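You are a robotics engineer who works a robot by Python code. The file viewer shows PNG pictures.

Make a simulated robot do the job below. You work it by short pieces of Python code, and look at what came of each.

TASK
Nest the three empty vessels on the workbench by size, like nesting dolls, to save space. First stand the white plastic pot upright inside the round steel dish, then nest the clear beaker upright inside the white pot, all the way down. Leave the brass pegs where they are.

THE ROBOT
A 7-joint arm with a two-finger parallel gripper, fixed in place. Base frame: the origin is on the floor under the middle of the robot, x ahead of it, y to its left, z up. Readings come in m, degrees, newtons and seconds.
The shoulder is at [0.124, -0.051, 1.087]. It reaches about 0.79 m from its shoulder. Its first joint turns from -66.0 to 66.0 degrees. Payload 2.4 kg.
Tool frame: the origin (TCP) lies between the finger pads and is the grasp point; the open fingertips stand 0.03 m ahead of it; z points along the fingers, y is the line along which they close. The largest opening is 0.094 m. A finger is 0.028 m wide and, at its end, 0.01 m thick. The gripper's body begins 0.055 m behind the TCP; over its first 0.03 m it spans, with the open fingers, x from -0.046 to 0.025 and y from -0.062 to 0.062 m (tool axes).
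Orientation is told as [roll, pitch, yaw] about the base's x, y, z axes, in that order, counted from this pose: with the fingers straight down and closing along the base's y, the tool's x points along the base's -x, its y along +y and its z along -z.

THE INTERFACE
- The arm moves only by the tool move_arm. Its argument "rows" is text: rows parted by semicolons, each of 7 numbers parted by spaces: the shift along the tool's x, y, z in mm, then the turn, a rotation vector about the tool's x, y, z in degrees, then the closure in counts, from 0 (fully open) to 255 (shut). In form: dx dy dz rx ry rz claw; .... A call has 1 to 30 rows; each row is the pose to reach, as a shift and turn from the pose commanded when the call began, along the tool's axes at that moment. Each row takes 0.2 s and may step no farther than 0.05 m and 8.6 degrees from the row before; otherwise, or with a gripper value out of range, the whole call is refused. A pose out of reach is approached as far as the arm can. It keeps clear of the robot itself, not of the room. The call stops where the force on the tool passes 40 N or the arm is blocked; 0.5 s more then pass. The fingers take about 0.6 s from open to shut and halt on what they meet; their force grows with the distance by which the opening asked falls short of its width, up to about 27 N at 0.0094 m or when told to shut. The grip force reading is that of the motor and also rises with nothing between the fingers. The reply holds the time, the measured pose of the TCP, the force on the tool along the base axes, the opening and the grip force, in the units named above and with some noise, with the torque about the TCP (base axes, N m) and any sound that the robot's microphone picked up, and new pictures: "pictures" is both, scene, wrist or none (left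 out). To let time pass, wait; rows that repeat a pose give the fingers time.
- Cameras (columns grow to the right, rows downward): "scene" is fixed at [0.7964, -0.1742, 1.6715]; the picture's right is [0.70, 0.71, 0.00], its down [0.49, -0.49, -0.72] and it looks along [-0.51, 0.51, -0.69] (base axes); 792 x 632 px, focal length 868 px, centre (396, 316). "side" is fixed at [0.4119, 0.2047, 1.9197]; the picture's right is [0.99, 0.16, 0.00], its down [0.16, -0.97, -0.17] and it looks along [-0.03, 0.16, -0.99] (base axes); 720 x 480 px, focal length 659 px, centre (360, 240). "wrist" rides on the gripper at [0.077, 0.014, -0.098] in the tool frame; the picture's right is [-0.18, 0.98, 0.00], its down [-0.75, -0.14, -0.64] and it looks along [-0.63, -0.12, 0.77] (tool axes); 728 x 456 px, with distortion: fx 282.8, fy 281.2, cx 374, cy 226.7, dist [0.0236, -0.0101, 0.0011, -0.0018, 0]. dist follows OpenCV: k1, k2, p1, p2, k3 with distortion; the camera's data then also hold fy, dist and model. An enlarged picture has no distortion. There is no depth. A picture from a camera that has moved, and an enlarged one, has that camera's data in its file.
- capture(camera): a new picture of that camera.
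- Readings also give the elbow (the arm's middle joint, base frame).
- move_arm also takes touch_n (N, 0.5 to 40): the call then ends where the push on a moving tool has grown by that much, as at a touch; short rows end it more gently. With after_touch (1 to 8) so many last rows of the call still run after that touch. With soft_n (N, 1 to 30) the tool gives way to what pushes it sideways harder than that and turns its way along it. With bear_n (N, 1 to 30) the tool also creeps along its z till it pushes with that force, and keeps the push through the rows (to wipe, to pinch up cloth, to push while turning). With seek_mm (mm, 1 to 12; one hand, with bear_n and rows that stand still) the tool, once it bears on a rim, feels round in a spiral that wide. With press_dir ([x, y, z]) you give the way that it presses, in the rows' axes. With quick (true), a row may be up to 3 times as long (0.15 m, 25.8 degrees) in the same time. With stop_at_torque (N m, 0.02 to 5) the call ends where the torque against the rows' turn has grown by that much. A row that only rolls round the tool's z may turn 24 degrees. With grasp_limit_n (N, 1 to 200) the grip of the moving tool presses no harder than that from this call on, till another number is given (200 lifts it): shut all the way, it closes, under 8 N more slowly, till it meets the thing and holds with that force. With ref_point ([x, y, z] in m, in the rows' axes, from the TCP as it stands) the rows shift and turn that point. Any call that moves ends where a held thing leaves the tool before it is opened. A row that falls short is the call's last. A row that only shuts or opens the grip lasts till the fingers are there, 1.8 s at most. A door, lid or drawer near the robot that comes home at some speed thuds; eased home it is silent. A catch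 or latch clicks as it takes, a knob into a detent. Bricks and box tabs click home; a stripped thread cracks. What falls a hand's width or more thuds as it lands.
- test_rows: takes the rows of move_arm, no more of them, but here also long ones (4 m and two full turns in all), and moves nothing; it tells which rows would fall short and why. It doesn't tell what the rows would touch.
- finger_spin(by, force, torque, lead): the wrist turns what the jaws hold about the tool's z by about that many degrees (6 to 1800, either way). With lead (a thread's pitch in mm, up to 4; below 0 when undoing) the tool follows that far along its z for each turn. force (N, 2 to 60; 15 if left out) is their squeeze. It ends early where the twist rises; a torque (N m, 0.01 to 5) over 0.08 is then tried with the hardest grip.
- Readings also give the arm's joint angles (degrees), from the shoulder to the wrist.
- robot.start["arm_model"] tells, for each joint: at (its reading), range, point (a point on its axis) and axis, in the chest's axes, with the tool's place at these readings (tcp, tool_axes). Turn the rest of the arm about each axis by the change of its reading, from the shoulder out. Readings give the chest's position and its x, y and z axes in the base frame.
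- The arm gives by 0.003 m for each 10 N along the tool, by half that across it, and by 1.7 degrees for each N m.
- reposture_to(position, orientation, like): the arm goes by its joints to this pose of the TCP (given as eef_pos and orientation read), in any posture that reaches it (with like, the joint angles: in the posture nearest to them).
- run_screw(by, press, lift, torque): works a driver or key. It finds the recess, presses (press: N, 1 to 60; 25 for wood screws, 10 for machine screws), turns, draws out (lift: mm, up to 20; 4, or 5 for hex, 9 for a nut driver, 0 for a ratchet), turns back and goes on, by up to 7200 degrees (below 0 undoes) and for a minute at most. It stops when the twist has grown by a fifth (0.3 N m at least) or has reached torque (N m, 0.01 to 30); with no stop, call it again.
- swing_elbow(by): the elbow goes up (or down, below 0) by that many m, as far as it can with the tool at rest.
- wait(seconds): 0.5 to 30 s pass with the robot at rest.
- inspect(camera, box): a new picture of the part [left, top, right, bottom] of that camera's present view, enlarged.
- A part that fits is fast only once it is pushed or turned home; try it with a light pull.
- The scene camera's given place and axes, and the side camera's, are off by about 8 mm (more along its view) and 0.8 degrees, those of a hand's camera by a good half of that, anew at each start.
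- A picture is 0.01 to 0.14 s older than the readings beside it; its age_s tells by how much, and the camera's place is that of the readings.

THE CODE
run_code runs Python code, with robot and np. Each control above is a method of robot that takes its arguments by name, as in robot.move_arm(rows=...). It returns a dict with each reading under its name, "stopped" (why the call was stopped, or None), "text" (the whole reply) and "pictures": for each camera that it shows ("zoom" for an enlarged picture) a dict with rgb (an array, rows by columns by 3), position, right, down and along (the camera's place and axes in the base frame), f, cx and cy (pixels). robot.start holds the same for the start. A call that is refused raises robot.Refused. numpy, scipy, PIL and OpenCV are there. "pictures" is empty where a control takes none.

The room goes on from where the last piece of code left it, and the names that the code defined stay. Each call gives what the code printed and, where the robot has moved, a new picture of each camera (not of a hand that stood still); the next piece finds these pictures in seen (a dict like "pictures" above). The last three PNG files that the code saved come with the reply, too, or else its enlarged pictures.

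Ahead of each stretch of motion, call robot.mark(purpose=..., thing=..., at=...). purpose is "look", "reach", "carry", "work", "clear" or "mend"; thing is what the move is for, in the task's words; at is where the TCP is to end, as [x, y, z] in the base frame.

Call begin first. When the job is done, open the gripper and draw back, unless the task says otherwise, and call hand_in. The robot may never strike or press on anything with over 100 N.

Request:
begin()

```text
The code runs in /workdir/runs/start0.
t: 0.0
eef_pos: [0.408, -0.0539, 1.2857]
orientation: [0.0, 0.0, 0.0]
wrist_force: [-0.4, -0.4, 0.4]
ft_torque: [-0.01, 0.01, 0.03]
finger_gap: 0.0941
grasp_force: 0.0
joint angles: [22.4, -21.9, -0.5, 80.7, 0.0, 99.8, -0.6]
elbow: [0.1472, -0.0528, 1.4074]
chest position: [-0.0001, 0.0004, 1.1203]
chest axes: [[1.0, 0.0, 0.0], [0.0, 1.0, 0.0], [0.0, 0.0, 1.0]]
at 0 s; pictures: scene, wrist, side
```

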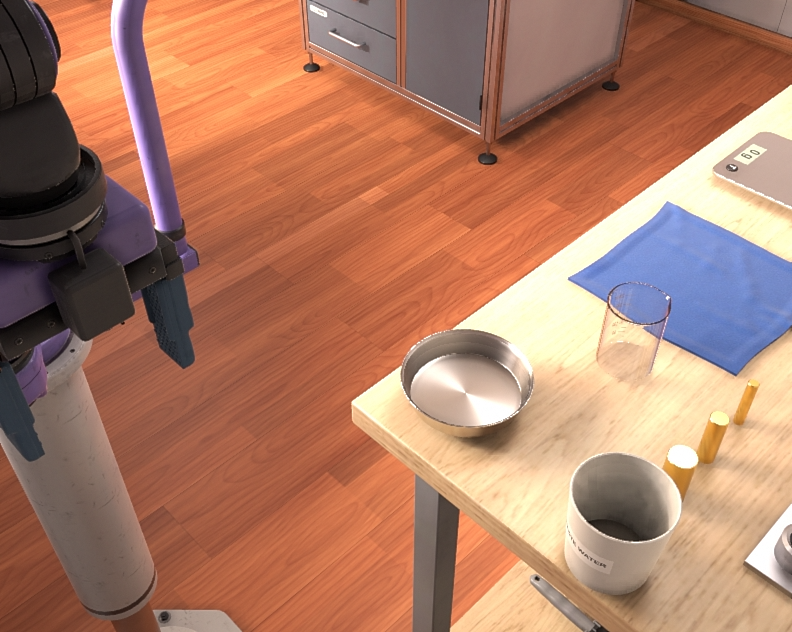

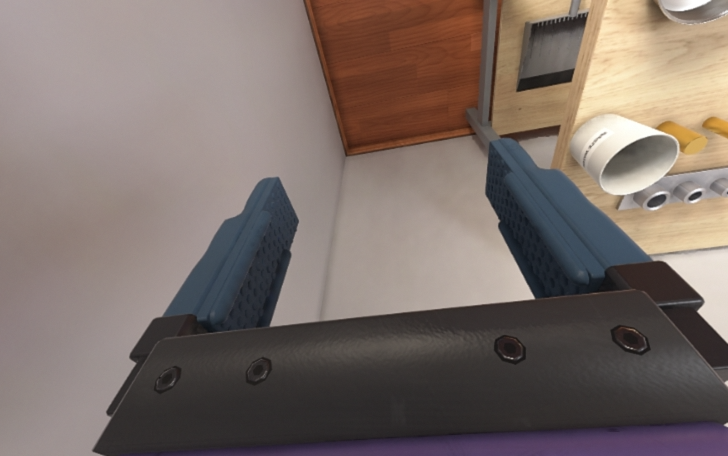

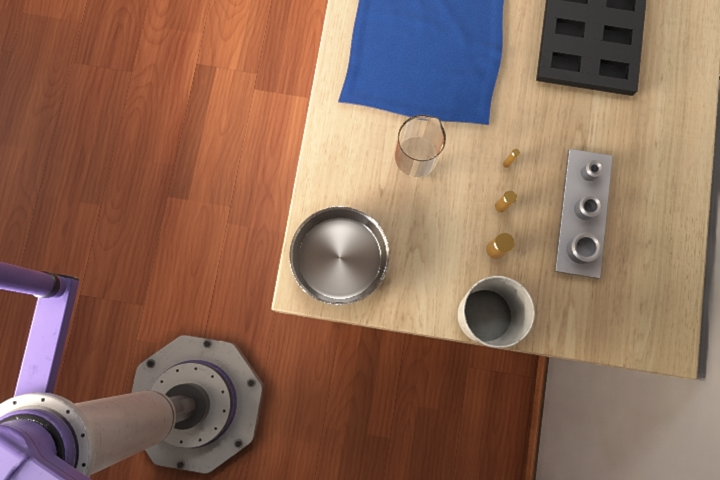

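```python
import json
print(robot.start.keys())
for k,v in robot.start.items():
    if k not in('pictures',): print(k,v)
for k,p in robot.start['pictures'].items():
    print(k,{a:b for a,b in p.items() if a!='rgb'})
from PIL import Image
Z={}
for n,c,b in [('a','scene',[540,430,720,610]),('b','scene',[570,260,700,390]),('c','scene',[385,310,555,450])]:
    r=robot.inspect(camera=c,box=b)
    p=r['pictures']['zoom'];Z[n]=p
    print({a:b for a,b in p.items() if a!='rgb'},p['rgb'].shape)
    Image.fromarray(p['rgb']).save(n+'.png')
```

```text
dict_keys(['stopped', 'text', 't', 'eef_pos', 'orientation', 'wrist_force', 'ft_torque', 'finger_gap', 'grasp_force', 'joint angles', 'elbow', 'chest position', 'chest axes', 'pictures', 'arm_model'])
stopped None
text t: 0.0
eef_pos: [0.408, -0.0539, 1.2857]
orientation: [0.0, 0.0, 0.0]
wrist_force: [-0.4, -0.4, 0.4]
ft_torque: [-0.01, 0.01, 0.03]
finger_gap: 0.0941
grasp_force: 0.0
joint angles: [22.4, -21.9, -0.5, 80.7, 0.0, 99.8, -0.6]
elbow: [0.1472, -0.0528, 1.4074]
chest position: [-0.0001, 0.0004, 1.1203]
chest axes: [[1.0, 0.0, 0.0], [0.0, 1.0, 0.0], [0.0, 0.0, 1.0]]
t 0.0
eef_pos [0.408, -0.0539, 1.2857]
orientation [0.0, 0.0, 0.0]
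wrist_force [-0.4, -0.4, 0.4]
ft_torque [-0.01, 0.01, 0.03]
finger_gap 0.0941
grasp_force 0.0
joint angles [22.4, -21.9, -0.5, 80.7, 0.0, 99.8, -0.6]
elbow [0.1472, -0.0528, 1.4074]
chest position [-0.0001, 0.0004, 1.1203]
chest axes [[1.0, 0.0, 0.0], [0.0, 1.0, 0.0], [0.0, 0.0, 1.0]]
arm_model {'at': [22.45, -21.89, -0.49, 80.75, -0.01, 99.75, -0.56], 'range': [[-64.0, 64.0], [-129.0, 129.0], [-84.0, 118.0], [2.0, 147.0], [-164.0, 164.0], [-115.0, 115.0], [-172.0, 172.0]], 'point': [[0.0, 0.0, -0.113], [0.1238, -0.0512, -0.033], [0.1238, -0.0512, 0.0], [0.1479, -0.0514, 0.2914], [0.2281, -0.0522, 0.3321], [0.4083, -0.0539, 0.363], [0.4083, -0.0539, 0.3]], 'axis': [[0.0, 0.0, -1.0], [0.0, 0.0, -1.0], [0.0097, 1.0, 0.0], [0.0097, 1.0, 0.0], [0.9855, -0.0096, 0.1693], [0.0097, 1.0, -0.0001], [-0.0001, -0.0001, -1.0]], 'slides': [False, False, False, False, False, False, False], 'tcp': [0.4083, -0.0539, 0.165], 'tool_axes': [[-1.0, -0.0001, 0.0001], [-0.0001, 1.0, -0.0001], [-0.0001, -0.0001, -1.0]]}
scene {'position': array([ 0.7964, -0.1742,  1.6715]), 'right': array([0.7038, 0.7104, 0.    ]), 'down': array([ 0.4909, -0.4863, -0.7229]), 'along': array([-0.5136,  0.5088, -0.691 ]), 'f': 868.2, 'cx': 396.0, 'cy': 316.0, 'age_s': 0.138}
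wrist {'position': array([ 0.3307, -0.0402,  1.3827]), 'right': array([1.824e-01, 9.832e-01, 5.000e-04]), 'down': array([ 0.7544, -0.1402,  0.6412]), 'along': array([ 0.6305, -0.1166, -0.7674]), 'f': 282.8, 'cx': 374.0, 'cy': 226.7, 'fy': 281.2, 'dist': array([ 0.0236, -0.0101,  0.0011, -0.0018,  0.    ]), 'model': 'radial', 'age_s': 0.123}
side {'position': array([0.4119, 0.2047, 1.9197]), 'right': array([0.9873, 0.1588, 0.    ]), 'down': array([ 0.1566, -0.9737, -0.1655]), 'along': array([-0.0263,  0.1634, -0.9862]), 'f': 659.4, 'cx': 360.0, 'cy': 240.0, 'age_s': 0.121}
{'position': array([ 0.7964, -0.1742,  1.6715]), 'right': array([0.7038, 0.7104, 0.    ]), 'down': array([ 0.4909, -0.4863, -0.7229]), 'along': array([-0.5136,  0.5088, -0.691 ]), 'f': 3048.4, 'cx': -425.6, 'cy': -400.3, 'age_s': 0.138} (632, 792, 3)
{'position': array([ 0.7964, -0.1742,  1.6715]), 'right': array([0.7038, 0.7104, 0.    ]), 'down': array([ 0.4909, -0.4863, -0.7229]), 'along': array([-0.5136,  0.5088, -0.691 ]), 'f': 4220.8, 'cx': -765.9, 'cy': 272.2, 'age_s': 0.138} (632, 792, 3)
{'position': array([ 0.7964, -0.1742,  1.6715]), 'right': array([0.7038, 0.7104, 0.    ]), 'down': array([ 0.4909, -0.4863, -0.7229]), 'along': array([-0.5136,  0.5088, -0.691 ]), 'f': 3919.3, 'cx': 61.9, 'cy': 27.1, 'age_s': 0.138} (632, 792, 3)
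at 0 s; pictures: a.png, b.png, c.png
```

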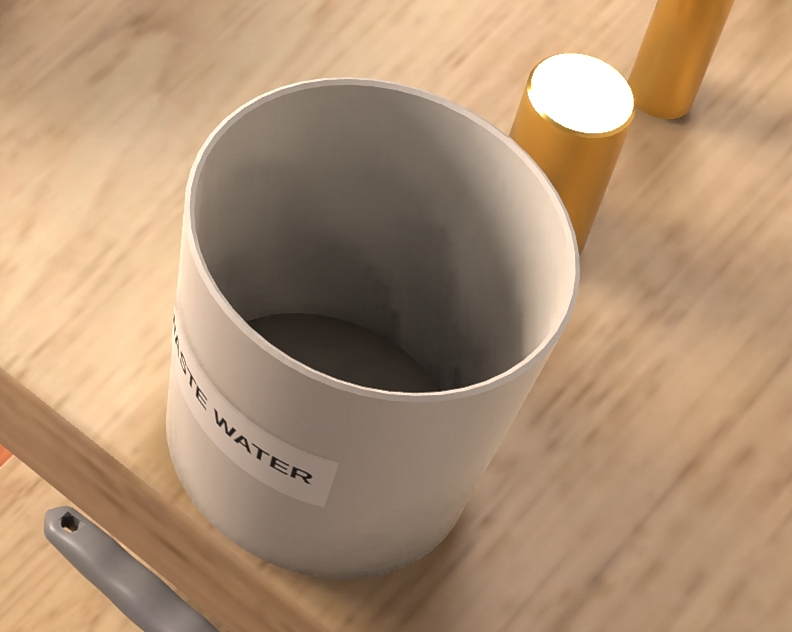

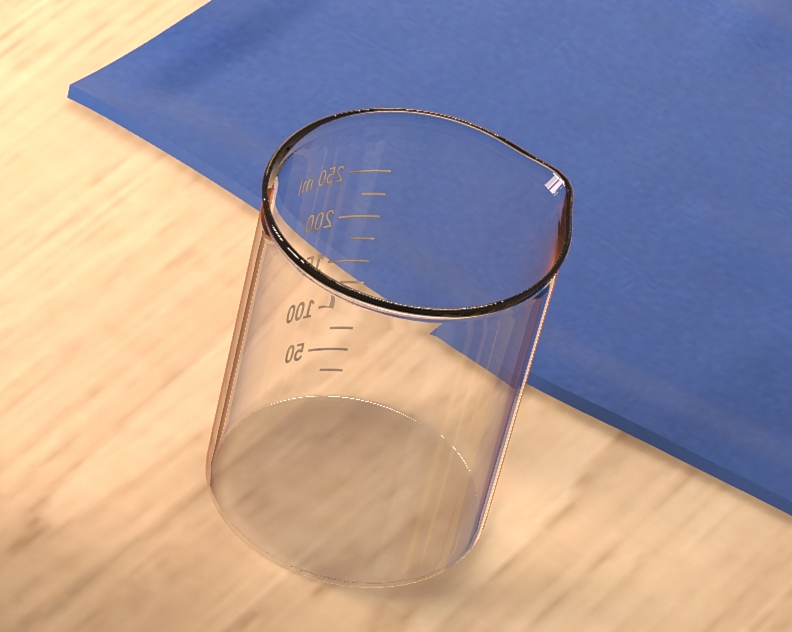

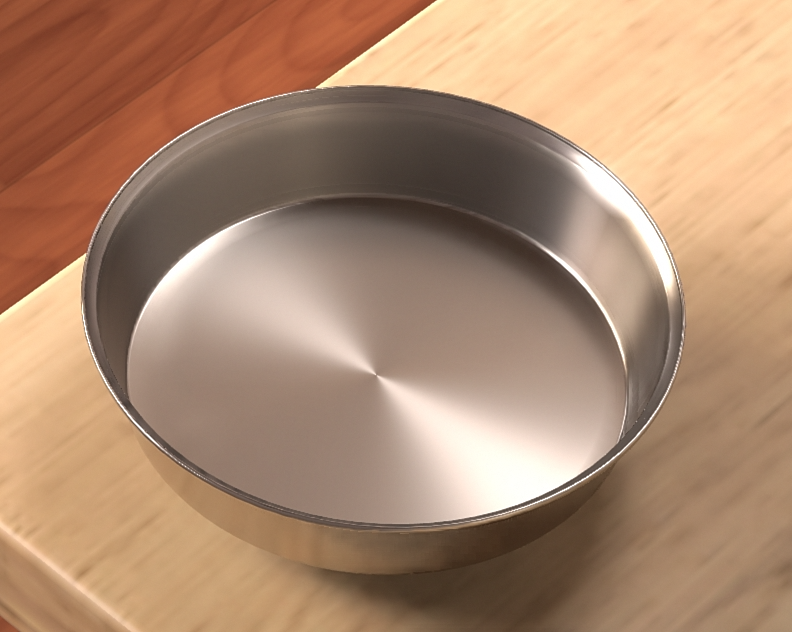

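```python
for n,c,b in [('d','side',[430,260,570,360]),('e','side',[360,105,480,185]),('f','side',[260,195,420,315])]:
    r=robot.inspect(camera=c,box=b)
    p=r['pictures']['zoom'];Z[n]=p
    print({a:b for a,b in p.items() if a!='rgb'},p['rgb'].shape)
    Image.fromarray(p['rgb']).save(n+'.png')
```

```text
{'position': array([0.4119, 0.2047, 1.9197]), 'right': array([0.9873, 0.1588, 0.    ]), 'down': array([ 0.1566, -0.9737, -0.1655]), 'along': array([-0.0263,  0.1634, -0.9862]), 'f': 3165.1, 'cx': -312.0, 'cy': -96.0, 'age_s': 0.121} (480, 720, 3)
{'position': array([0.4119, 0.2047, 1.9197]), 'right': array([0.9873, 0.1588, 0.    ]), 'down': array([ 0.1566, -0.9737, -0.1655]), 'along': array([-0.0263,  0.1634, -0.9862]), 'f': 3956.4, 'cx': 0.0, 'cy': 810.0, 'age_s': 0.121} (480, 720, 3)
{'position': array([0.4119, 0.2047, 1.9197]), 'right': array([0.9873, 0.1588, 0.    ]), 'down': array([ 0.1566, -0.9737, -0.1655]), 'along': array([-0.0263,  0.1634, -0.9862]), 'f': 2637.6, 'cx': 440.0, 'cy': 180.0, 'age_s': 0.121} (480, 720, 3)
at 0 s; pictures: d.png, e.png, f.png
```

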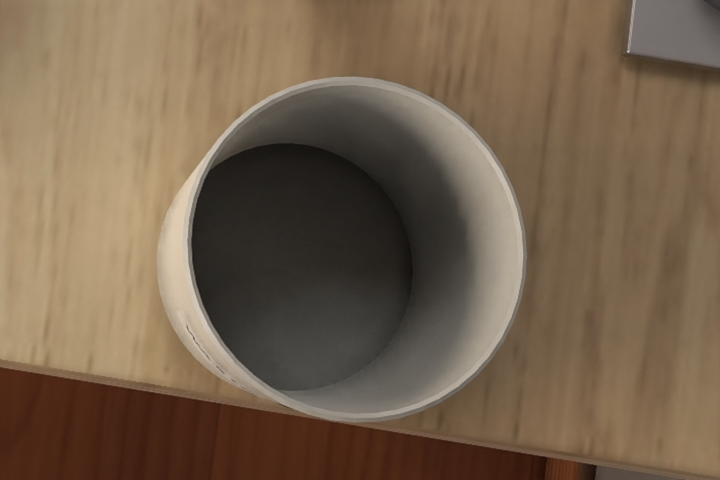

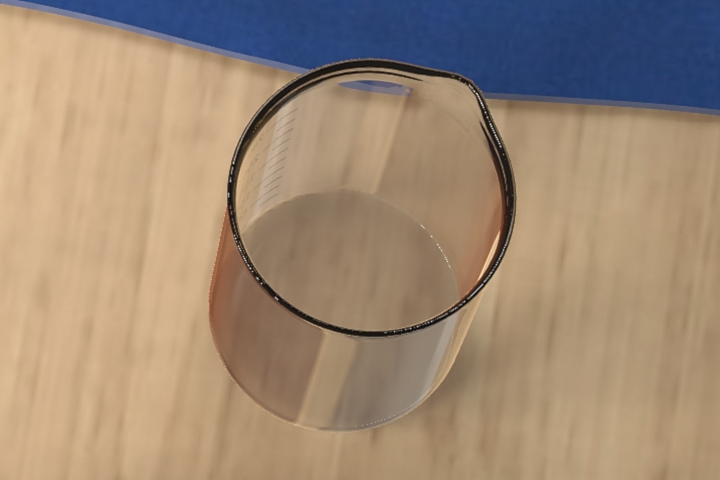

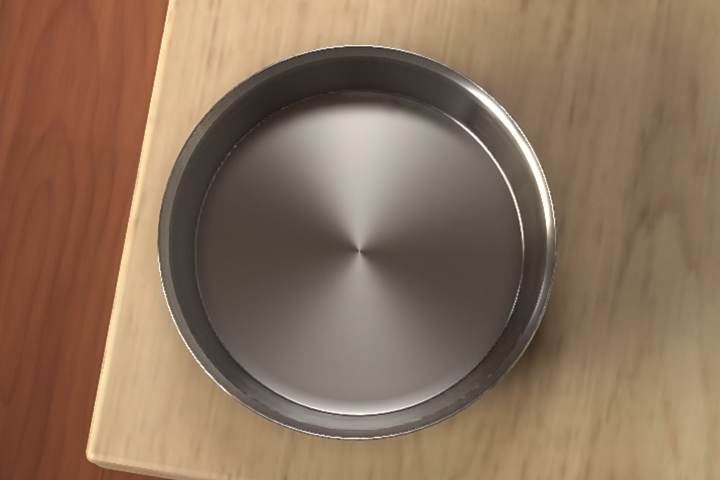

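```python
import cv2
from scipy.optimize import least_squares
from scipy.spatial.transform import Rotation as Rot
def ray(p,uv):
    uv=np.atleast_2d(np.array(uv,float))
    if 'dist' in p and p.get('dist') is not None:
        K=np.array([[p['f'],0,p['cx']],[0,p.get('fy',p['f']),p['cy']],[0,0,1]])
        n=cv2.undistortPoints(uv.reshape(-1,1,2),K,np.array(p['dist'])).reshape(-1,2)
    else:
        n=np.c_[(uv[:,0]-p['cx'])/p['f'],(uv[:,1]-p['cy'])/p.get('fy',p['f'])]
    d=n[:,:1]*p['right']+n[:,1:]*p['down']+p['along']
    return d/np.linalg.norm(d,axis=1,keepdims=True)
def onz(p,uv,z):
    d=ray(p,uv);t=(z-p['position'][2])/d[:,2]
    return p['position']+d*t[:,None]
def proj(p,X):
    X=np.atleast_2d(X)-p['position']
    c=np.c_[X@p['right'],X@p['down'],X@p['along']]
    if 'dist' in p and p.get('dist') is not None:
        K=np.array([[p['f'],0,p['cx']],[0,p.get('fy',p['f']),p['cy']],[0,0,1]])
        return cv2.projectPoints(c,np.zeros(3),np.zeros(3),K,np.array(p['dist']))[0].reshape(-1,2)
    return np.c_[p['cx']+p['f']*c[:,0]/c[:,2],p['cy']+p.get('fy',p['f'])*c[:,1]/c[:,2]]
def tri(obs):
    A=np.zeros((3,3));b=np.zeros(3);L=[]
    for p,uv in obs:
        d=ray(p,uv)[0];M=np.eye(3)-np.outer(d,d);A+=M;b+=M@p['position'];L.append((M,p['position']))
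    X=np.linalg.solve(A,b)
    return X,[np.linalg.norm(M@(X-o)) for M,o in L]
def fitc(obs,x0):
    def f(x):
        return np.concatenate([np.linalg.norm(onz(p,uv,x[2])[:,:2]-x[:2],axis=1)-x[3] for p,uv in obs])
    r=least_squares(f,x0);return r.x.round(4),np.sqrt(np.mean(r.fun**2)).round(4)
def fitz(p,uv,z):
    P=onz(p,uv,z)[:,:2]
    r=least_squares(lambda x:np.linalg.norm(P-x[:2],axis=1)-x[2],[*P.mean(0),.04]);return r.x.round(4),np.sqrt(np.mean(r.fun**2)).round(4)
S=robot.start['pictures']
print('dish ctr',tri([(Z['c'],(377,374)),(Z['f'],(360,251))]))
print('corner',tri([(S['scene'],(352,403)),(Z['f'],(87,457))]))
print('cloth',tri([(Z['b'],(70,86)),(S['side'],(339,101))]))
print('cloth2',tri([(S['scene'],(737,373)),(S['side'],(489,124))]))
print('peg',tri([(Z['a'],(581,93)),(S['side'],(505,242))]))
pot_a=[(345,78),(270,92),(215,131),(185,200),(200,275),(250,343),(330,390),(420,401),(500,387),(560,335),(580,270),(562,205),(510,138),(440,96)]
pot_d=[(350,76),(280,92),(220,138),(187,230),(200,315),(250,382),(340,421),(420,412),(490,360),(526,260),(505,172),(440,102)]
bk_b=[(385,108),(320,120),(275,153),(262,197),(285,255),(350,300),(450,319),(520,303),(562,265),(460,120)]
bk_e=[(370,58),(300,76),(250,120),(227,195),(245,265),(300,319),(375,337),(450,316),(500,264),(516,205)]
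di_c=[(370,85),(250,103),(150,158),(82,290),(130,425),(240,500),(410,531),(540,503),(640,437),(686,320),(650,215),(560,135),(470,99)]
di_f=[(360,44),(270,66),(190,135),(158,240),(190,348),(260,414),(360,440),(460,412),(530,338),(557,240),(525,135),(450,66)]
print('pot',fitc([(Z['a'],pot_a),(Z['d'],pot_d)],[.6,.28,1,.05]))
print('bk',fitc([(Z['b'],bk_b),(Z['e'],bk_e)],[.45,.5,1,.035]))
print('dish',fitc([(Z['c'],di_c),(Z['f'],di_f)],[.36,.35,.95,.07]))
```

```text
dish ctr (array([0.36761572, 0.34843472, 0.90467267]), [np.float64(0.012115773683490753), np.float64(0.01211577368349085)])
corner (array([0.27406426, 0.2537821 , 0.8872919 ]), [np.float64(0.01148036305606472), np.float64(0.01148036305606469)])
cloth (array([0.32373172, 0.60335058, 0.89830846]), [np.float64(0.012241318150730322), np.float64(0.012241318150730238)])
cloth2 (array([0.57224459, 0.60355573, 0.8999385 ]), [np.float64(0.014226020824105698), np.float64(0.014226020824105637)])
peg (array([0.60902444, 0.40291385, 0.95795229]), [np.float64(0.012753809307007933), np.float64(0.01275380930700809)])
pot (array([0.6062, 0.2967, 0.9964, 0.0515]), np.float64(0.0089))
bk (array([0.463 , 0.5337, 0.9892, 0.0376]), np.float64(0.0083))
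dish (array([0.3679, 0.348 , 0.9359, 0.0765]), np.float64(0.0082))
at 0 s; pictures: none, as the robot has not moved
```

```python
def zoom(n,c,b):
    r=robot.inspect(camera=c,box=b)
    p=r['pictures']['zoom'];Z[n]=p
    Image.fromarray(p['rgb']).save(n+'.png');return p
p=zoom('g','wrist',[540,100,728,230]);print({a:b for a,b in p.items() if a!='rgb'})
zoom('h','scene',[0,260,260,480])
zoom('i','side',[110,320,320,480]);
```

```text
{'position': array([ 0.3307, -0.0402,  1.3827]), 'right': array([1.824e-01, 9.832e-01, 5.000e-04]), 'down': array([ 0.7544, -0.1402,  0.6412]), 'along': array([ 0.6305, -0.1166, -0.7674]), 'f': 982.1, 'cx': -536.2, 'cy': 442.1, 'age_s': 0.123}
at 0 s; pictures: g.png, h.png, i.png
```

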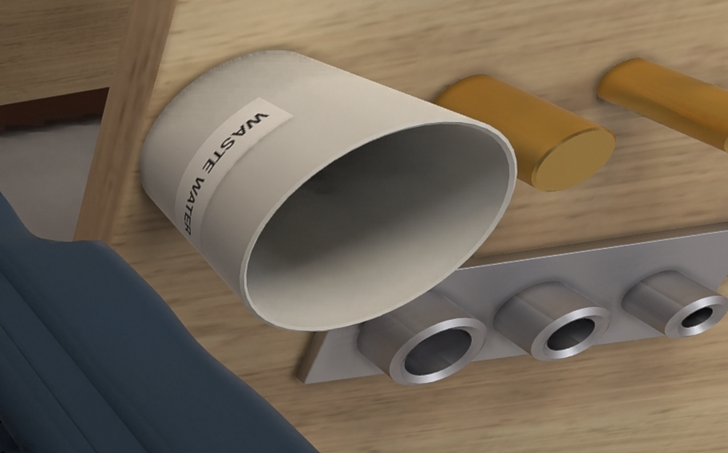

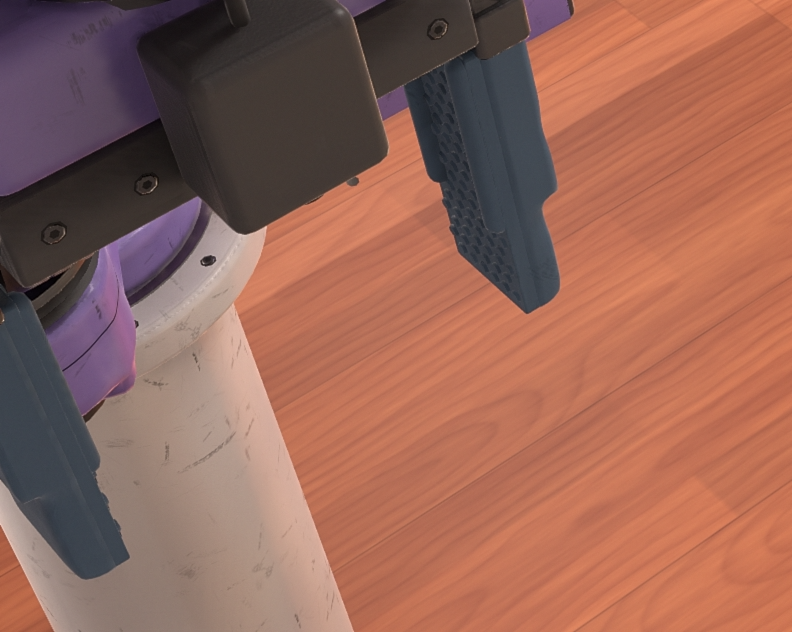

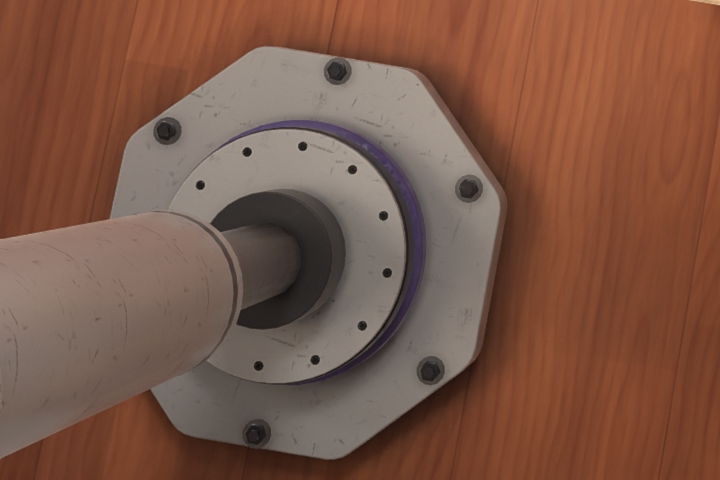

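```python
zoom('j','scene',[640,360,792,600])
zoom('k','side',[460,135,660,290])
zoom('l','wrist',[560,0,728,105]);
```

```text
at 0 s; pictures: j.png, k.png, l.png
```

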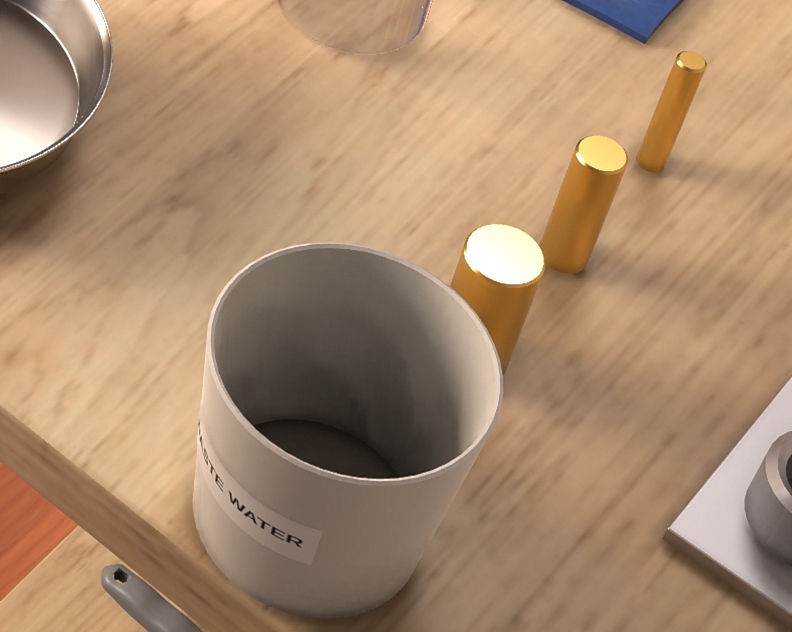

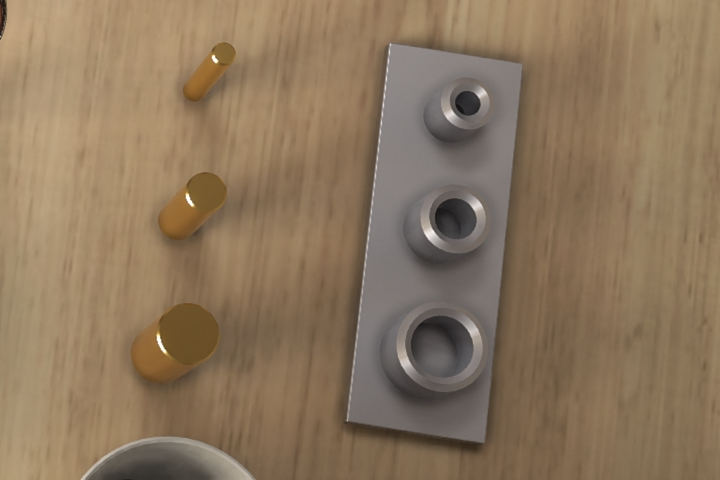

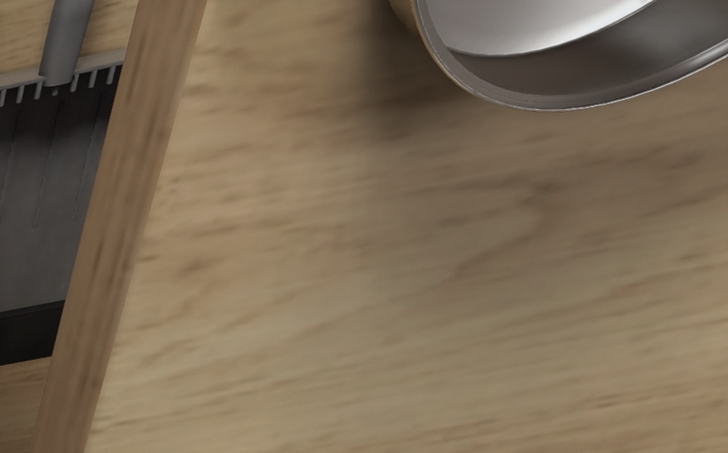

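```python
zoom('m','wrist',[210,160,350,260])
zoom('n','wrist',[440,120,580,220])
zoom('o','scene',[330,370,430,450]);
T0=np.array(robot.start['eef_pos'])
for k in 'mnh':
    print(k,[proj(Z[k],T0+[x,y,-.03]).round() for y in(-.047,.047) for x in(-.011,.011)])
print(onz(Z['i'],[(337,71),(468,188),(430,370),(256,433),(166,131)],0.025))
```

```text
m [array([[369., 103.]]), array([[437., 252.]]), array([[1206.,  -38.]]), array([[1201.,  136.]])]
n [array([[-664.,  284.]]), array([[-596.,  433.]]), array([[175., 143.]]), array([[170., 317.]])]
h [array([[ 59., 485.]]), array([[110., 544.]]), array([[437., 261.]]), array([[491., 310.]])]
[[-0.01911395  0.15519976  0.025     ]
 [ 0.1233946   0.06840492  0.025     ]
 [ 0.11930419 -0.09880676  0.025     ]
 [-0.02798282 -0.17901648  0.025     ]
 [-0.16710193  0.07486844  0.025     ]]
at 0 s; pictures: m.png, n.png, o.png
```

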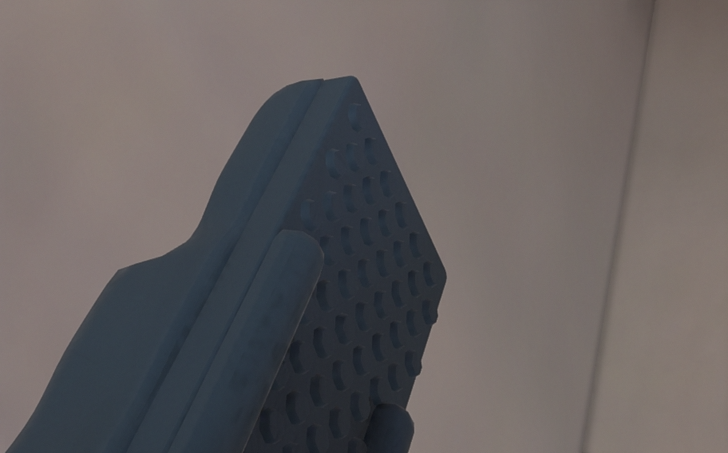

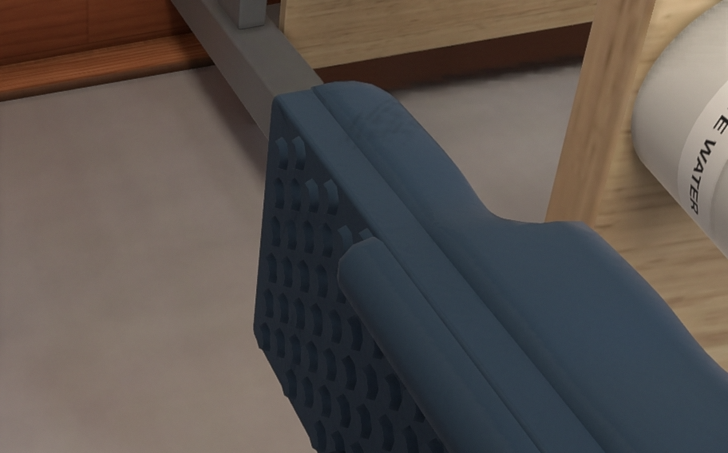

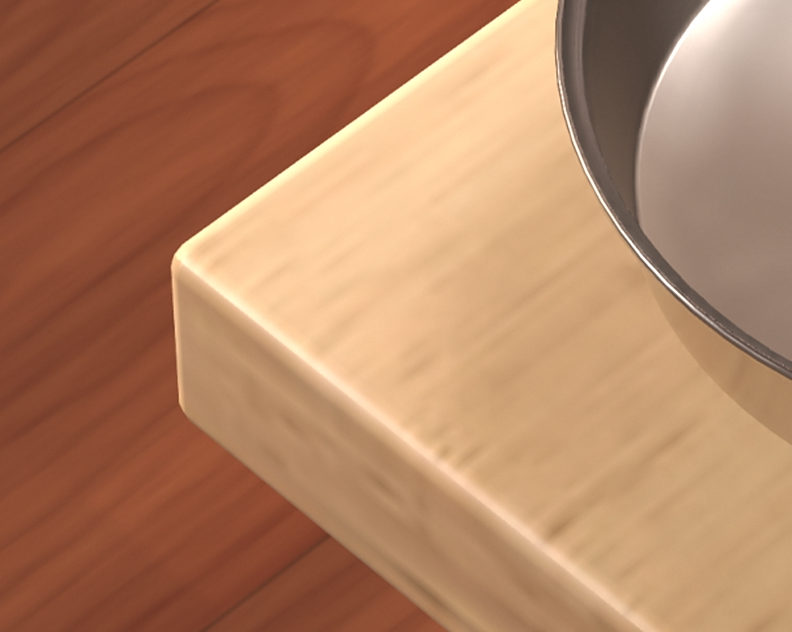

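```python
R0=np.diag([-1.,1,-1])
def Rtool(o): return Rot.from_euler('xyz',o,degrees=True).as_matrix()@R0
CAM={k:'scene' for k in 'abchjo'};CAM.update({k:'side' for k in 'defik'});CAM.update({k:'wrist' for k in 'glmn'})
for k in S: Z[k]=S[k];CAM[k]=k
POSE={k:(T0,R0) for k in Z}
def corr(k,cx):
    p={a:b for a,b in Z[k].items() if a!='rgb'};x=cx[CAM[k]]
    A=np.c_[p['right'],p['down'],p['along']]
    p['position']=p['position']+A@x[:3]
    A=A@Rot.from_rotvec(x[3:]).as_matrix()
    p['right'],p['down'],p['along']=A.T
    return p
PTS={'dishc':[('c',(377,374)),('f',(360,251))],
'corner':[('o',(180,257)),('f',(89,456))],
'cloth1':[('b',(70,86)),('side',(339,101))],
'cloth2':[('j',(646,37)),('side',(489,124))],
'peg1':[('a',(581,93)),('j',(504,254)),('k',(189,333)),('g',(575,160))],
'peg2':[('j',(601,153)),('k',(207,192))],
'peg3':[('j',(691,61)),('k',(223,54))],
'plate1':[('j',(667,529)),('k',(347,421))],
'plate2':[('k',(485,442)),('g',(305,383))],
's1':[('k',(442,347)),('g',(438,351))],
's2':[('k',(455,219)),('g',(571,333))],
's3':[('k',(468,103)),('g',(698,316))],
'label':[('a',(338,462)),],
}
del PTS['label']
pot_g=[(460,121),(400,127),(330,160),(270,212),(240,275),(255,317),(310,332),(380,315),(450,274),(500,220),(517,170),(500,131)]
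CIR={'pot':[('a',pot_a),('d',pot_d),('g',pot_g)],'bk':[('b',bk_b),('e',bk_e)],'dish':[('c',di_c),('f',di_f),('l',[(412,5),(432,57),(480,97),(555,111),(640,100),(720,75)])]}
# base circles (share centre with the rim)
BASE={'pot':[('a',[(168,455),(195,515),(260,563),(340,579),(410,563),(455,524)]),('d',[(157,260),(168,315),(200,362)]),('g',[(141,165),(160,112),(210,69),(270,50)])],
 'bk':[('b',[(207,480),(235,537),(300,576),(375,588),(440,573),(478,540)]),('e',[(209,310),(225,368),(270,412),(335,431),(400,418),(445,378)])]}
FING=[('m',(355,77),1,-1),('m',(447,278),-1,-1),('n',(275,97),1,1),('n',(254,335),-1,1),('h',(457,250),1,1),('h',(528,313),-1,1),('h',(129,558),-1,-1)]
GAP={}
def solve(verbose=True):
    names=list(PTS);cn=list(CIR)
    x0=[np.zeros(18),[.014,.002,.03,.9]]+[tri([(Z[k],uv) for k,uv in PTS[n]])[0] for n in names]+[{'pot':[.61,.3,1,.05,.045],'bk':[.46,.53,.99,.035,.033],'dish':[.37,.35,.94,.075,.06]}[n] for n in cn]
    x0=np.concatenate(x0)
    def f(x,rep=False):
        cx={'scene':x[:6],'side':x[6:12],'wrist':x[12:18]};C={k:corr(k,cx) for k in CAM};r={}
        sg=np.array([.006,.006,.011,.011,.011,.011])
        r['prior']=np.r_[x[:6]/sg,x[6:12]/sg,x[12:18]/sg/.6,(x[18]-.014)/.0005,(x[19]-.002)/.002,(x[20]-.03)/.002]
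        zt=x[21];i=22
        def e(k,X,uv,s=.0007):
            p=C[k];return (proj(p,X)[0]-uv)/p['f']*((X-p['position'])@p['along'])/s
        for n in names:
            X=x[i:i+3];i+=3
            r[n]=np.concatenate([e(k,X,uv,.002 if k in('side','scene') else .0007) for k,uv in PTS[n]])
            if n=='dishc': r['z'+n]=[(X[2]-zt-.002)/.001]
            if n=='corner': r['z'+n]=[(X[2]-zt+.001)/.001]
            if n.startswith('cloth'): r['z'+n]=[(X[2]-zt-.003)/.002]
        for n in cn:
            c=x[i:i+5];i+=5
            r['c'+n]=np.concatenate([np.linalg.norm(onz(C[k],uv,c[2])[:,:2]-c[:2],axis=1)-c[3] for k,uv in CIR[n]])/.001
            if n in BASE: r['b'+n]=np.concatenate([np.linalg.norm(onz(C[k],uv,zt+.001)[:,:2]-c[:2],axis=1)-c[4] for k,uv in BASE[n]])/.001
            else: r['b'+n]=[(c[4]-.06)]
        r['fing']=np.concatenate([e(k,POSE[k][0]+POSE[k][1]@[sx*x[18],sy*(GAP.get(k,.094)/2+x[19]),x[20]],uv) for k,uv,sx,sy in FING])
        B=onz(C['i'],[(337,71),(430,370),(256,433),(166,131)],0.025)
        r['base']=np.r_[B.mean(0)[:2]/[.004,.002],(B[0,0]-B[2,0])/.003]
        if rep:
            print({k:round(float(np.sqrt(np.mean(np.square(v)))),2) for k,v in r.items()})
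        return np.concatenate(list(r.values()))
    s=least_squares(f,x0,x_scale=.01);x=s.x
    sd=np.sqrt(np.diag(np.linalg.pinv(s.jac.T@s.jac)))
    f(x,True)
    cx={'scene':x[:6],'side':x[6:12],'wrist':x[12:18]}
    for k in cx: print(k,(cx[k][:3]*1e3).round(1),np.degrees(cx[k][3:]).round(2))
    print('fing,zt',x[18:22].round(4),sd[18:22].round(4));i=22;out={'zt':x[21]}
    for n in names: out[n]=x[i:i+3];print(n,x[i:i+3].round(4));i+=3
    for n in cn: out[n]=x[i:i+5];print(n,x[i:i+5].round(4),sd[i:i+4].round(4));i+=5
    return cx,out
cx,G=solve()
```

```text
{'prior': 0.8, 'dishc': 2.3, 'zdishc': 2.95, 'corner': 0.5, 'zcorner': 0.6, 'cloth1': 0.32, 'zcloth1': 0.02, 'cloth2': 0.1, 'zcloth2': 0.04, 'peg1': 0.23, 'peg2': 0.04, 'peg3': 0.32, 'plate1': 0.14, 'plate2': 0.25, 's1': 0.16, 's2': 0.02, 's3': 0.14, 'cpot': 0.36, 'bpot': 0.68, 'cbk': 0.39, 'bbk': 0.41, 'cdish': 0.74, 'bdish': 0.0, 'fing': 0.26, 'base': 1.35}
scene [-4.4  1.  10.8] [ 0.13 -0.38 -0.1 ]
side [ 1.3  0.3 -2.2] [ 0.34  0.53 -0.38]
wrist [-4.2 -2.4  9.3] [-0.87 -0.05 -0.29]
fing,zt [0.014  0.0014 0.0288 0.8981] [0.0003 0.0005 0.0018 0.0048]
dishc [0.3672 0.3493 0.903 ]
corner [0.2787 0.2523 0.8965]
cloth1 [0.3222 0.6016 0.9011]
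cloth2 [0.5696 0.6043 0.9011]
peg1 [0.6072 0.4021 0.9631]
peg2 [0.6071 0.4718 0.9639]
peg3 [0.6068 0.5426 0.9624]
plate1 [0.7035 0.3826 0.9054]
plate2 [0.7733 0.3833 0.9054]
s1 [0.7378 0.4222 0.9321]
s2 [0.7376 0.4878 0.9316]
s3 [0.7379 0.5487 0.9312]
pot [0.6046 0.296  0.9994 0.05   0.0426] [0.0022 0.003  0.0038 0.0004]
bk [0.4614 0.5313 0.9916 0.0358 0.0346] [0.0023 0.0048 0.0042 0.0004]
dish [0.3689 0.3467 0.94   0.0752 0.06  ] [0.0018 0.0032 0.0044 0.0006]
at 0 s; pictures: none, as the robot has not moved
```

```python
C={k:corr(k,cx) for k in CAM}
print('pot floor',fitc([(C['a'],[(246,320),(295,313),(350,322),(400,350),(440,386)]),(C['d'],[(210,169),(250,148),(290,143),(350,162),(395,207),(412,268),(395,330),(350,375),(290,390)])],[.6,.3,.9,.04]))
print('pot floor side only',[(z,fitz(C['d'],[(210,169),(250,148),(290,143),(350,162),(395,207),(412,268),(395,330),(350,375),(290,390)],z)) for z in(.9,.905,.91)])
print('pot inner rim',fitz(C['d'],[(350,84),(192,240),(340,414),(519,260),(440,110),(225,143),(485,355)],G['pot'][2]))
print('dish floor',fitc([(C['c'],[(360,196),(260,210),(180,260),(128,370),(460,208),(550,252),(610,325),(627,395)]),(C['f'],[(360,90),(270,114),(210,185),(196,255),(230,350),(300,403),(365,415),(450,388),(510,318),(524,250),(500,168),(440,111)])],[.37,.35,.9,.06]))
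print(tri([(C['c'],(377,374)),(C['f'],(360,251))]))
print('spout',onz(C['e'],[(472,80)],G['bk'][2])-[*G['bk'][:2],0],tri([(C['e'],(472,80)),(C['b'],(568,178))]))
def onx(p,uv,x):
    d=ray(p,uv);t=(x-p['position'][0])/d[:,0];return p['position']+d*t[:,None]
np.set_printoptions(suppress=True,linewidth=150)
for xo in(.014,.007):
    print(xo,((onx(C['h'],[(528,313),(545,303),(556,294),(559,275),(553,240),(543,208),(556,190),(553,160),(541,120),(538,80),(528,40),(503,232),(487,228)],T0[0]+xo)-T0)*1e3).round(1)[:,1:].tolist())
    print(xo,((onx(C['m'],[(355,77),(322,79),(290,84),(262,105),(225,165),(190,240),(160,258),(118,270),(70,345),(35,420),(283,230),(320,250)],T0[0]-xo)-T0)*1e3).round(1)[:,1:].tolist())
    print(xo,((onx(C['n'],[(275,97),(315,87),(355,81),(390,95),(440,150),(490,212),(530,223),(580,223),(660,290),(728,372),(372,237),(340,260)],T0[0]-xo)-T0)*1e3).round(1)[:,1:].tolist())
zoom('p','scene',[125,260,215,375]);zoom('q','scene',[0,350,100,470]);zoom('r','scene',[0,0,400,400]);
```

```text
pot floor (array([0.6044, 0.2966, 0.9021, 0.0395]), np.float64(0.0003))
pot floor side only [(0.9, (array([0.6047, 0.2967, 0.0395]), np.float64(0.0001))), (0.905, (array([0.6037, 0.2963, 0.0394]), np.float64(0.0001))), (0.91, (array([0.6028, 0.2958, 0.0392]), np.float64(0.0001)))]
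pot inner rim (array([0.6045, 0.296 , 0.0479]), np.float64(0.0002))
dish floor (array([0.3687, 0.3472, 0.91  , 0.0636]), np.float64(0.0003))
(array([0.36883009, 0.34691895, 0.91019739]), [np.float64(0.00012864107815905603), np.float64(0.00012864107815896886)])
spout [[0.01980724 0.0338684  0.99161927]] (array([0.48108665, 0.5643814 , 0.9936524 ]), [np.float64(2.9381398648536255e-05), np.float64(2.9381398648459e-05)])
0.014 [[48.5, -28.7], [53.0, -28.9], [56.1, -28.2], [57.8, -23.4], [58.4, -12.6], [57.8, -2.4], [61.7, 0.4], [62.6, 8.8], [62.0, 20.9], [63.3, 31.4], [63.1, 42.5], [47.5, -2.5], [44.2, 1.1]]
0.014 [[-48.2, -28.1], [-52.1, -28.8], [-55.7, -28.9], [-57.7, -25.3], [-57.9, -14.4], [-57.0, -2.3], [-59.0, -0.2], [-62.7, 0.7], [-62.8, 10.5], [-61.6, 19.3], [-47.8, -1.7], [-43.1, 2.2]]
0.014 [[48.5, -29.0], [52.4, -29.7], [56.1, -29.6], [57.9, -25.7], [58.0, -14.4], [57.6, -3.6], [59.6, -1.2], [62.8, -0.2], [63.7, 9.7], [63.0, 19.5], [48.2, -2.6], [44.8, -0.0]]
0.007 [[51.7, -36.5], [56.3, -36.6], [59.4, -36.0], [61.2, -31.0], [61.7, -20.1], [61.2, -9.6], [65.2, -6.8], [66.1, 1.7], [65.4, 14.1], [66.8, 24.8], [66.6, 36.1], [50.7, -9.7], [47.3, -6.1]]
0.007 [[-54.9, -41.6], [-59.2, -42.5], [-63.3, -42.5], [-65.5, -38.5], [-65.7, -26.4], [-64.6, -12.9], [-66.9, -10.5], [-71.0, -9.5], [-71.1, 1.4], [-69.8, 11.3], [-54.4, -12.2], [-49.2, -7.9]]
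0.007 [[53.1, -42.7], [57.5, -43.5], [61.6, -43.4], [63.6, -39.0], [63.7, -26.4], [63.3, -14.3], [65.5, -11.7], [69.1, -10.5], [70.1, 0.5], [69.3, 11.5], [52.8, -13.2], [49.1, -10.3]]
at 0 s; pictures: p.png, q.png, r.png
```

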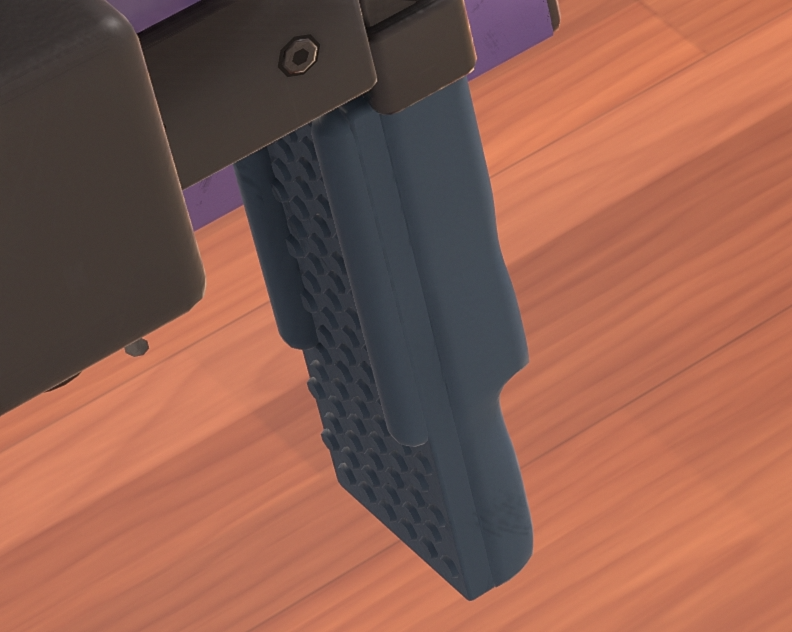

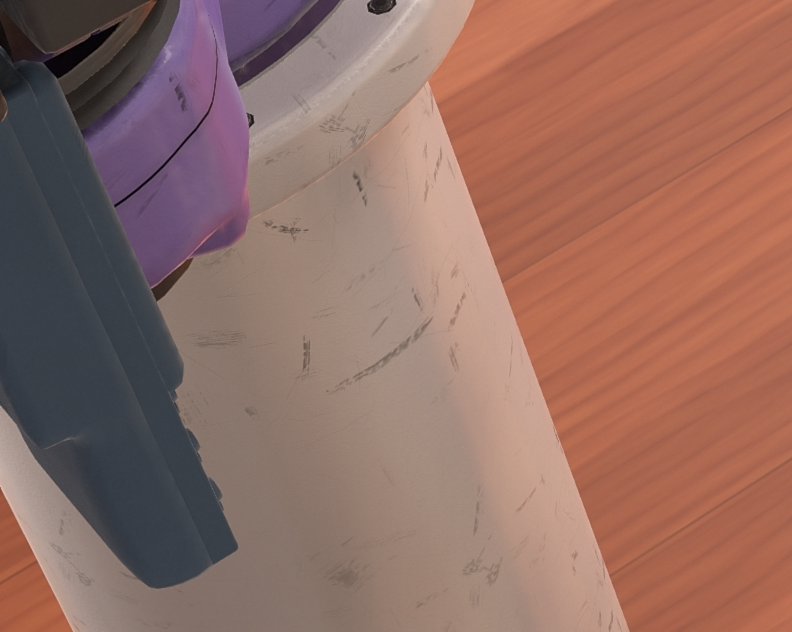

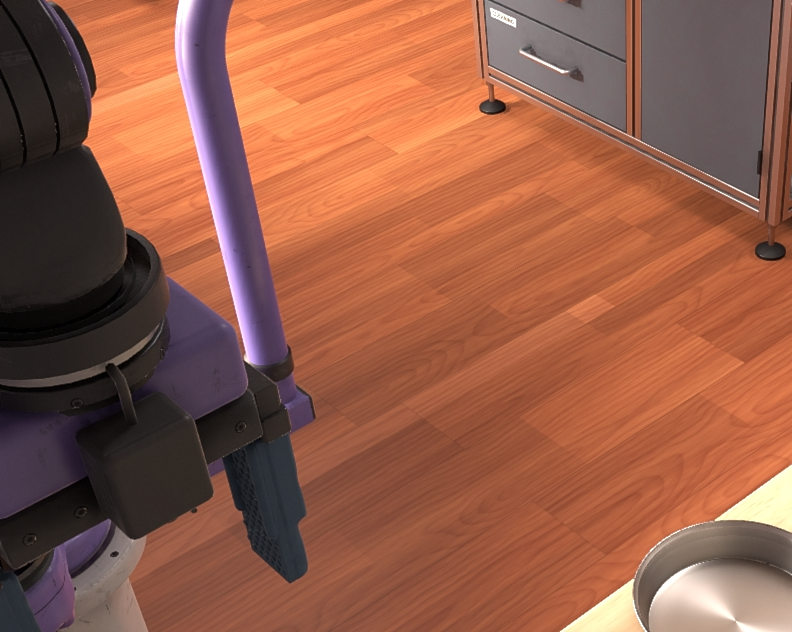

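```python
PTS['dishfloor']=PTS.pop('dishc')
cx,G=solve()
from scipy.spatial.transform import Slerp
from scipy.interpolate import BSpline
CMD={'p':T0.copy(),'R':R0.copy(),'c':0}
def claw(g): return int(round(255*(1-g/.094)))
def mkrows(ctrl,R1=None,c1=None,vmax=.04,turn=(0,.85),nmin=4):
    P=np.array([CMD['p']]+list(ctrl));k=min(2,len(P)-1)
    t=np.r_[[0]*k,np.linspace(0,1,len(P)-k+1),[1]*k]
    Q=BSpline(t,P,k)(np.linspace(0,1,800));L=np.r_[0,np.cumsum(np.linalg.norm(np.diff(Q,axis=0),axis=1))]
    R1=CMD['R'] if R1 is None else R1;c1=CMD['c'] if c1 is None else c1
    rv=Rot.from_matrix(CMD['R'].T@R1).as_rotvec(degrees=True)
    for n in range(nmin,31):
        u=(np.arange(n)+.5)/n;ramp=min(.5,3.5/n)
        v=np.sin(np.pi/2*np.clip(np.minimum(u,1-u)/ramp,0,1));s=np.cumsum(v)/v.sum()
        w=np.clip((s-turn[0])/(turn[1]-turn[0]),0,1)
        if np.diff(np.r_[0,s]).max()*L[-1]<=vmax and np.diff(np.r_[0,w]).max()*np.linalg.norm(rv)<7.5: break
    pts=np.c_[[np.interp(s*L[-1],L,Q[:,i]) for i in range(3)]].T
    rows=[[*(CMD['R'].T@(p-CMD['p'])*1e3),*(rv*a),round(CMD['c']+(c1-CMD['c'])*a)] for p,a in zip(pts,w)]
    return rows,pts,dict(p=P[-1].copy(),R=R1,c=c1)
def txt(rows): return '; '.join(' '.join('%.2f'%v for v in r[:6])+' %d'%r[6] for r in rows)
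def go(plan,**kw):
    rows,pts,end=plan
    r=robot.move_arm(rows=txt(rows),**kw);print(r['text'])
    CMD.update(end)
    if r['stopped']: CMD.update(p=np.array(r['eef_pos']),R=Rtool(r['orientation']))
    global last;last=r
    return r
YAW=40
out=np.array([-np.sin(np.radians(YAW)),np.cos(np.radians(YAW)),0])
Rp=Rtool([-4.6,0,YAW]);print(Rp[:,2],Rp[:,2]@out)
gp=G['pot'][:3]+out*.048-Rp[:,2]*.009
pre=gp-Rp[:,2]*.05
plan=mkrows([pre-Rp[:,2]*.13,pre],Rp,claw(.036),vmax=.045)
print(plan[1].round(3))
print(robot.test_rows(rows=txt(plan[0]))['text'])
```

```text
{'prior': 0.76, 'corner': 0.24, 'zcorner': 0.3, 'cloth1': 0.33, 'zcloth1': 0.26, 'cloth2': 0.16, 'zcloth2': 0.11, 'peg1': 0.26, 'peg2': 0.08, 'peg3': 0.29, 'plate1': 0.1, 'plate2': 0.25, 's1': 0.16, 's2': 0.02, 's3': 0.08, 'dishfloor': 0.09, 'cpot': 0.38, 'bpot': 0.59, 'cbk': 0.4, 'bbk': 0.26, 'cdish': 0.69, 'bdish': 0.0, 'fing': 0.27, 'base': 1.29}
scene [-2.5  1.   8.4] [ 0.1  -0.47  0.07]
side [ 0.9 -0.5 -3.8] [ 0.34  0.56 -0.43]
wrist [-3.9 -2.2  9. ] [-0.78 -0.18 -0.36]
fing,zt [0.014  0.0016 0.0289 0.8931] [0.0003 0.0005 0.0018 0.0049]
corner [0.2774 0.2533 0.8924]
cloth1 [0.3211 0.605  0.8967]
cloth2 [0.5701 0.6075 0.8964]
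peg1 [0.608  0.4037 0.9597]
peg2 [0.608  0.474  0.9603]
peg3 [0.6076 0.5453 0.9585]
plate1 [0.7048 0.3842 0.9015]
plate2 [0.7755 0.3852 0.9008]
s1 [0.7396 0.4244 0.9277]
s2 [0.7396 0.4903 0.9271]
s3 [0.7399 0.5517 0.9265]
dishfloor [0.3686 0.3479 0.9077]
pot [0.6054 0.2971 0.9966 0.0502 0.0423] [0.0022 0.003  0.0038 0.0004]
bk [0.4614 0.5338 0.9883 0.036  0.0345] [0.0023 0.0048 0.0043 0.0004]
dish [0.3685 0.3478 0.9375 0.0755 0.06  ] [0.0018 0.0032 0.0044 0.0006]
[ 0.05155087 -0.06143594 -0.99677888] -0.08019892432885892
[[ 0.411 -0.045  1.283]
 [ 0.421 -0.02   1.277]
 [ 0.435  0.016  1.267]
 [ 0.451  0.055  1.255]
 [ 0.467  0.095  1.243]
 [ 0.482  0.134  1.229]
 [ 0.498  0.172  1.213]
 [ 0.513  0.21   1.196]
 [ 0.528  0.246  1.176]
 [ 0.543  0.281  1.153]
 [ 0.557  0.311  1.124]
 [ 0.567  0.332  1.092]
 [ 0.571  0.338  1.065]
 [ 0.571  0.338  1.055]]
every row is in reach
at 0 s; pictures: scene, wrist, side
```

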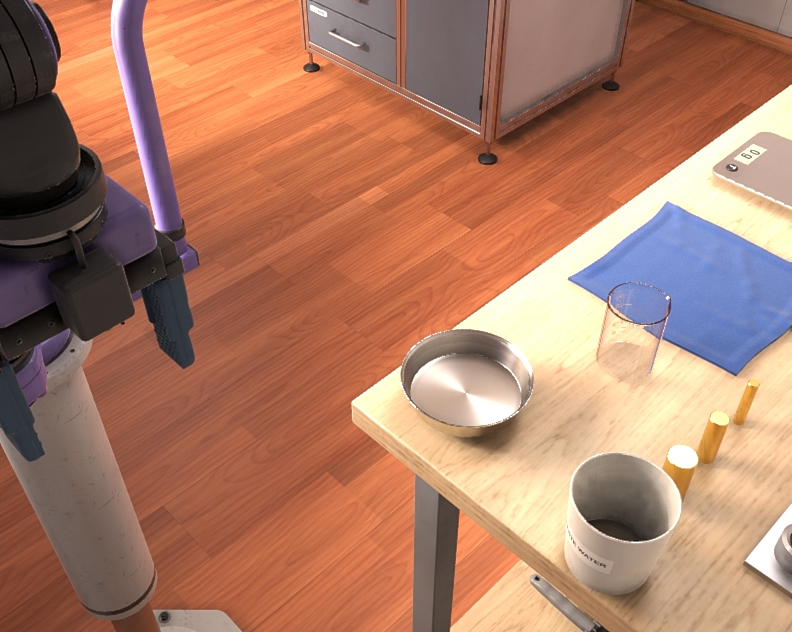

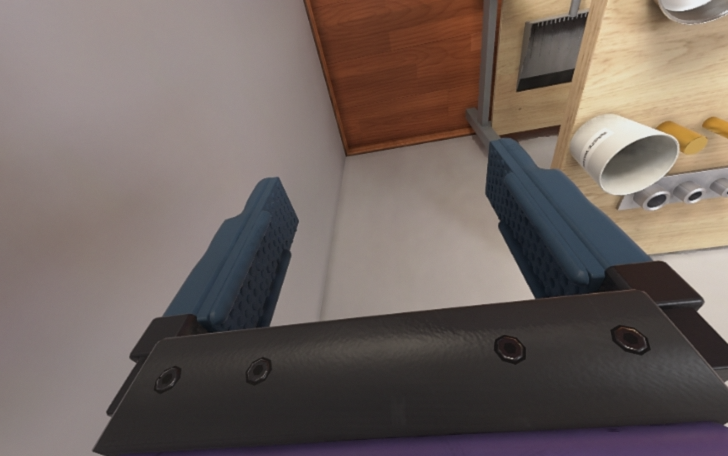

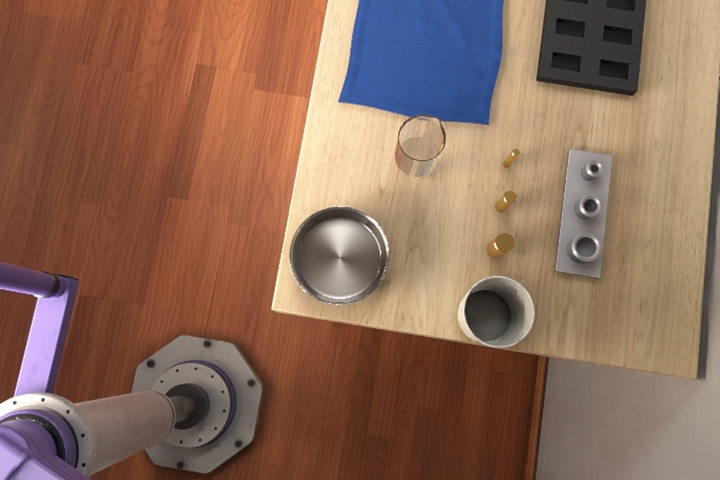

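```python
robot.mark(purpose='reach',thing='white plastic pot',at=gp.round(4).tolist())
r=go(plan)
def zz(n,c,b=None):
    if b is None:
        Z[n]=robot.capture(camera=c)['pictures'][c];Image.fromarray(Z[n]['rgb']).save(n+'.png')
    else: zoom(n,c,b)
    CAM[n]=c;POSE[n]=(np.array(last['eef_pos']),Rtool(last['orientation']));GAP[n]=last['finger_gap']
zz('a1','scene',[520,350,760,600]);zz('w1','wrist',[200,100,520,310]);zz('s1','side',[400,200,600,360])
```

```text
t: 3.2
eef_pos: [0.5725, 0.3383, 1.052]
orientation: [-4.5, 0.2, 39.8]
wrist_force: [-0.4, 0.5, 0.3]
ft_torque: [0.01, 0.02, 0.01]
finger_gap: 0.036
grasp_force: 0.1
joint angles: [-16.6, -19.2, 59.3, 35.4, -4.6, 85.1, -3.7]
elbow: [0.3416, 0.1941, 1.2464]
joints allow a turn about the tool's z of: [180.0, -170.0]
chest position: [-0.0001, 0.0004, 1.1203]
chest axes: [[1.0, 0.0, 0.0], [0.0, 1.0, 0.0], [0.0, 0.0, 1.0]]
at 3 s; pictures: scene, wrist, side, a1.png, w1.png, s1.png
```

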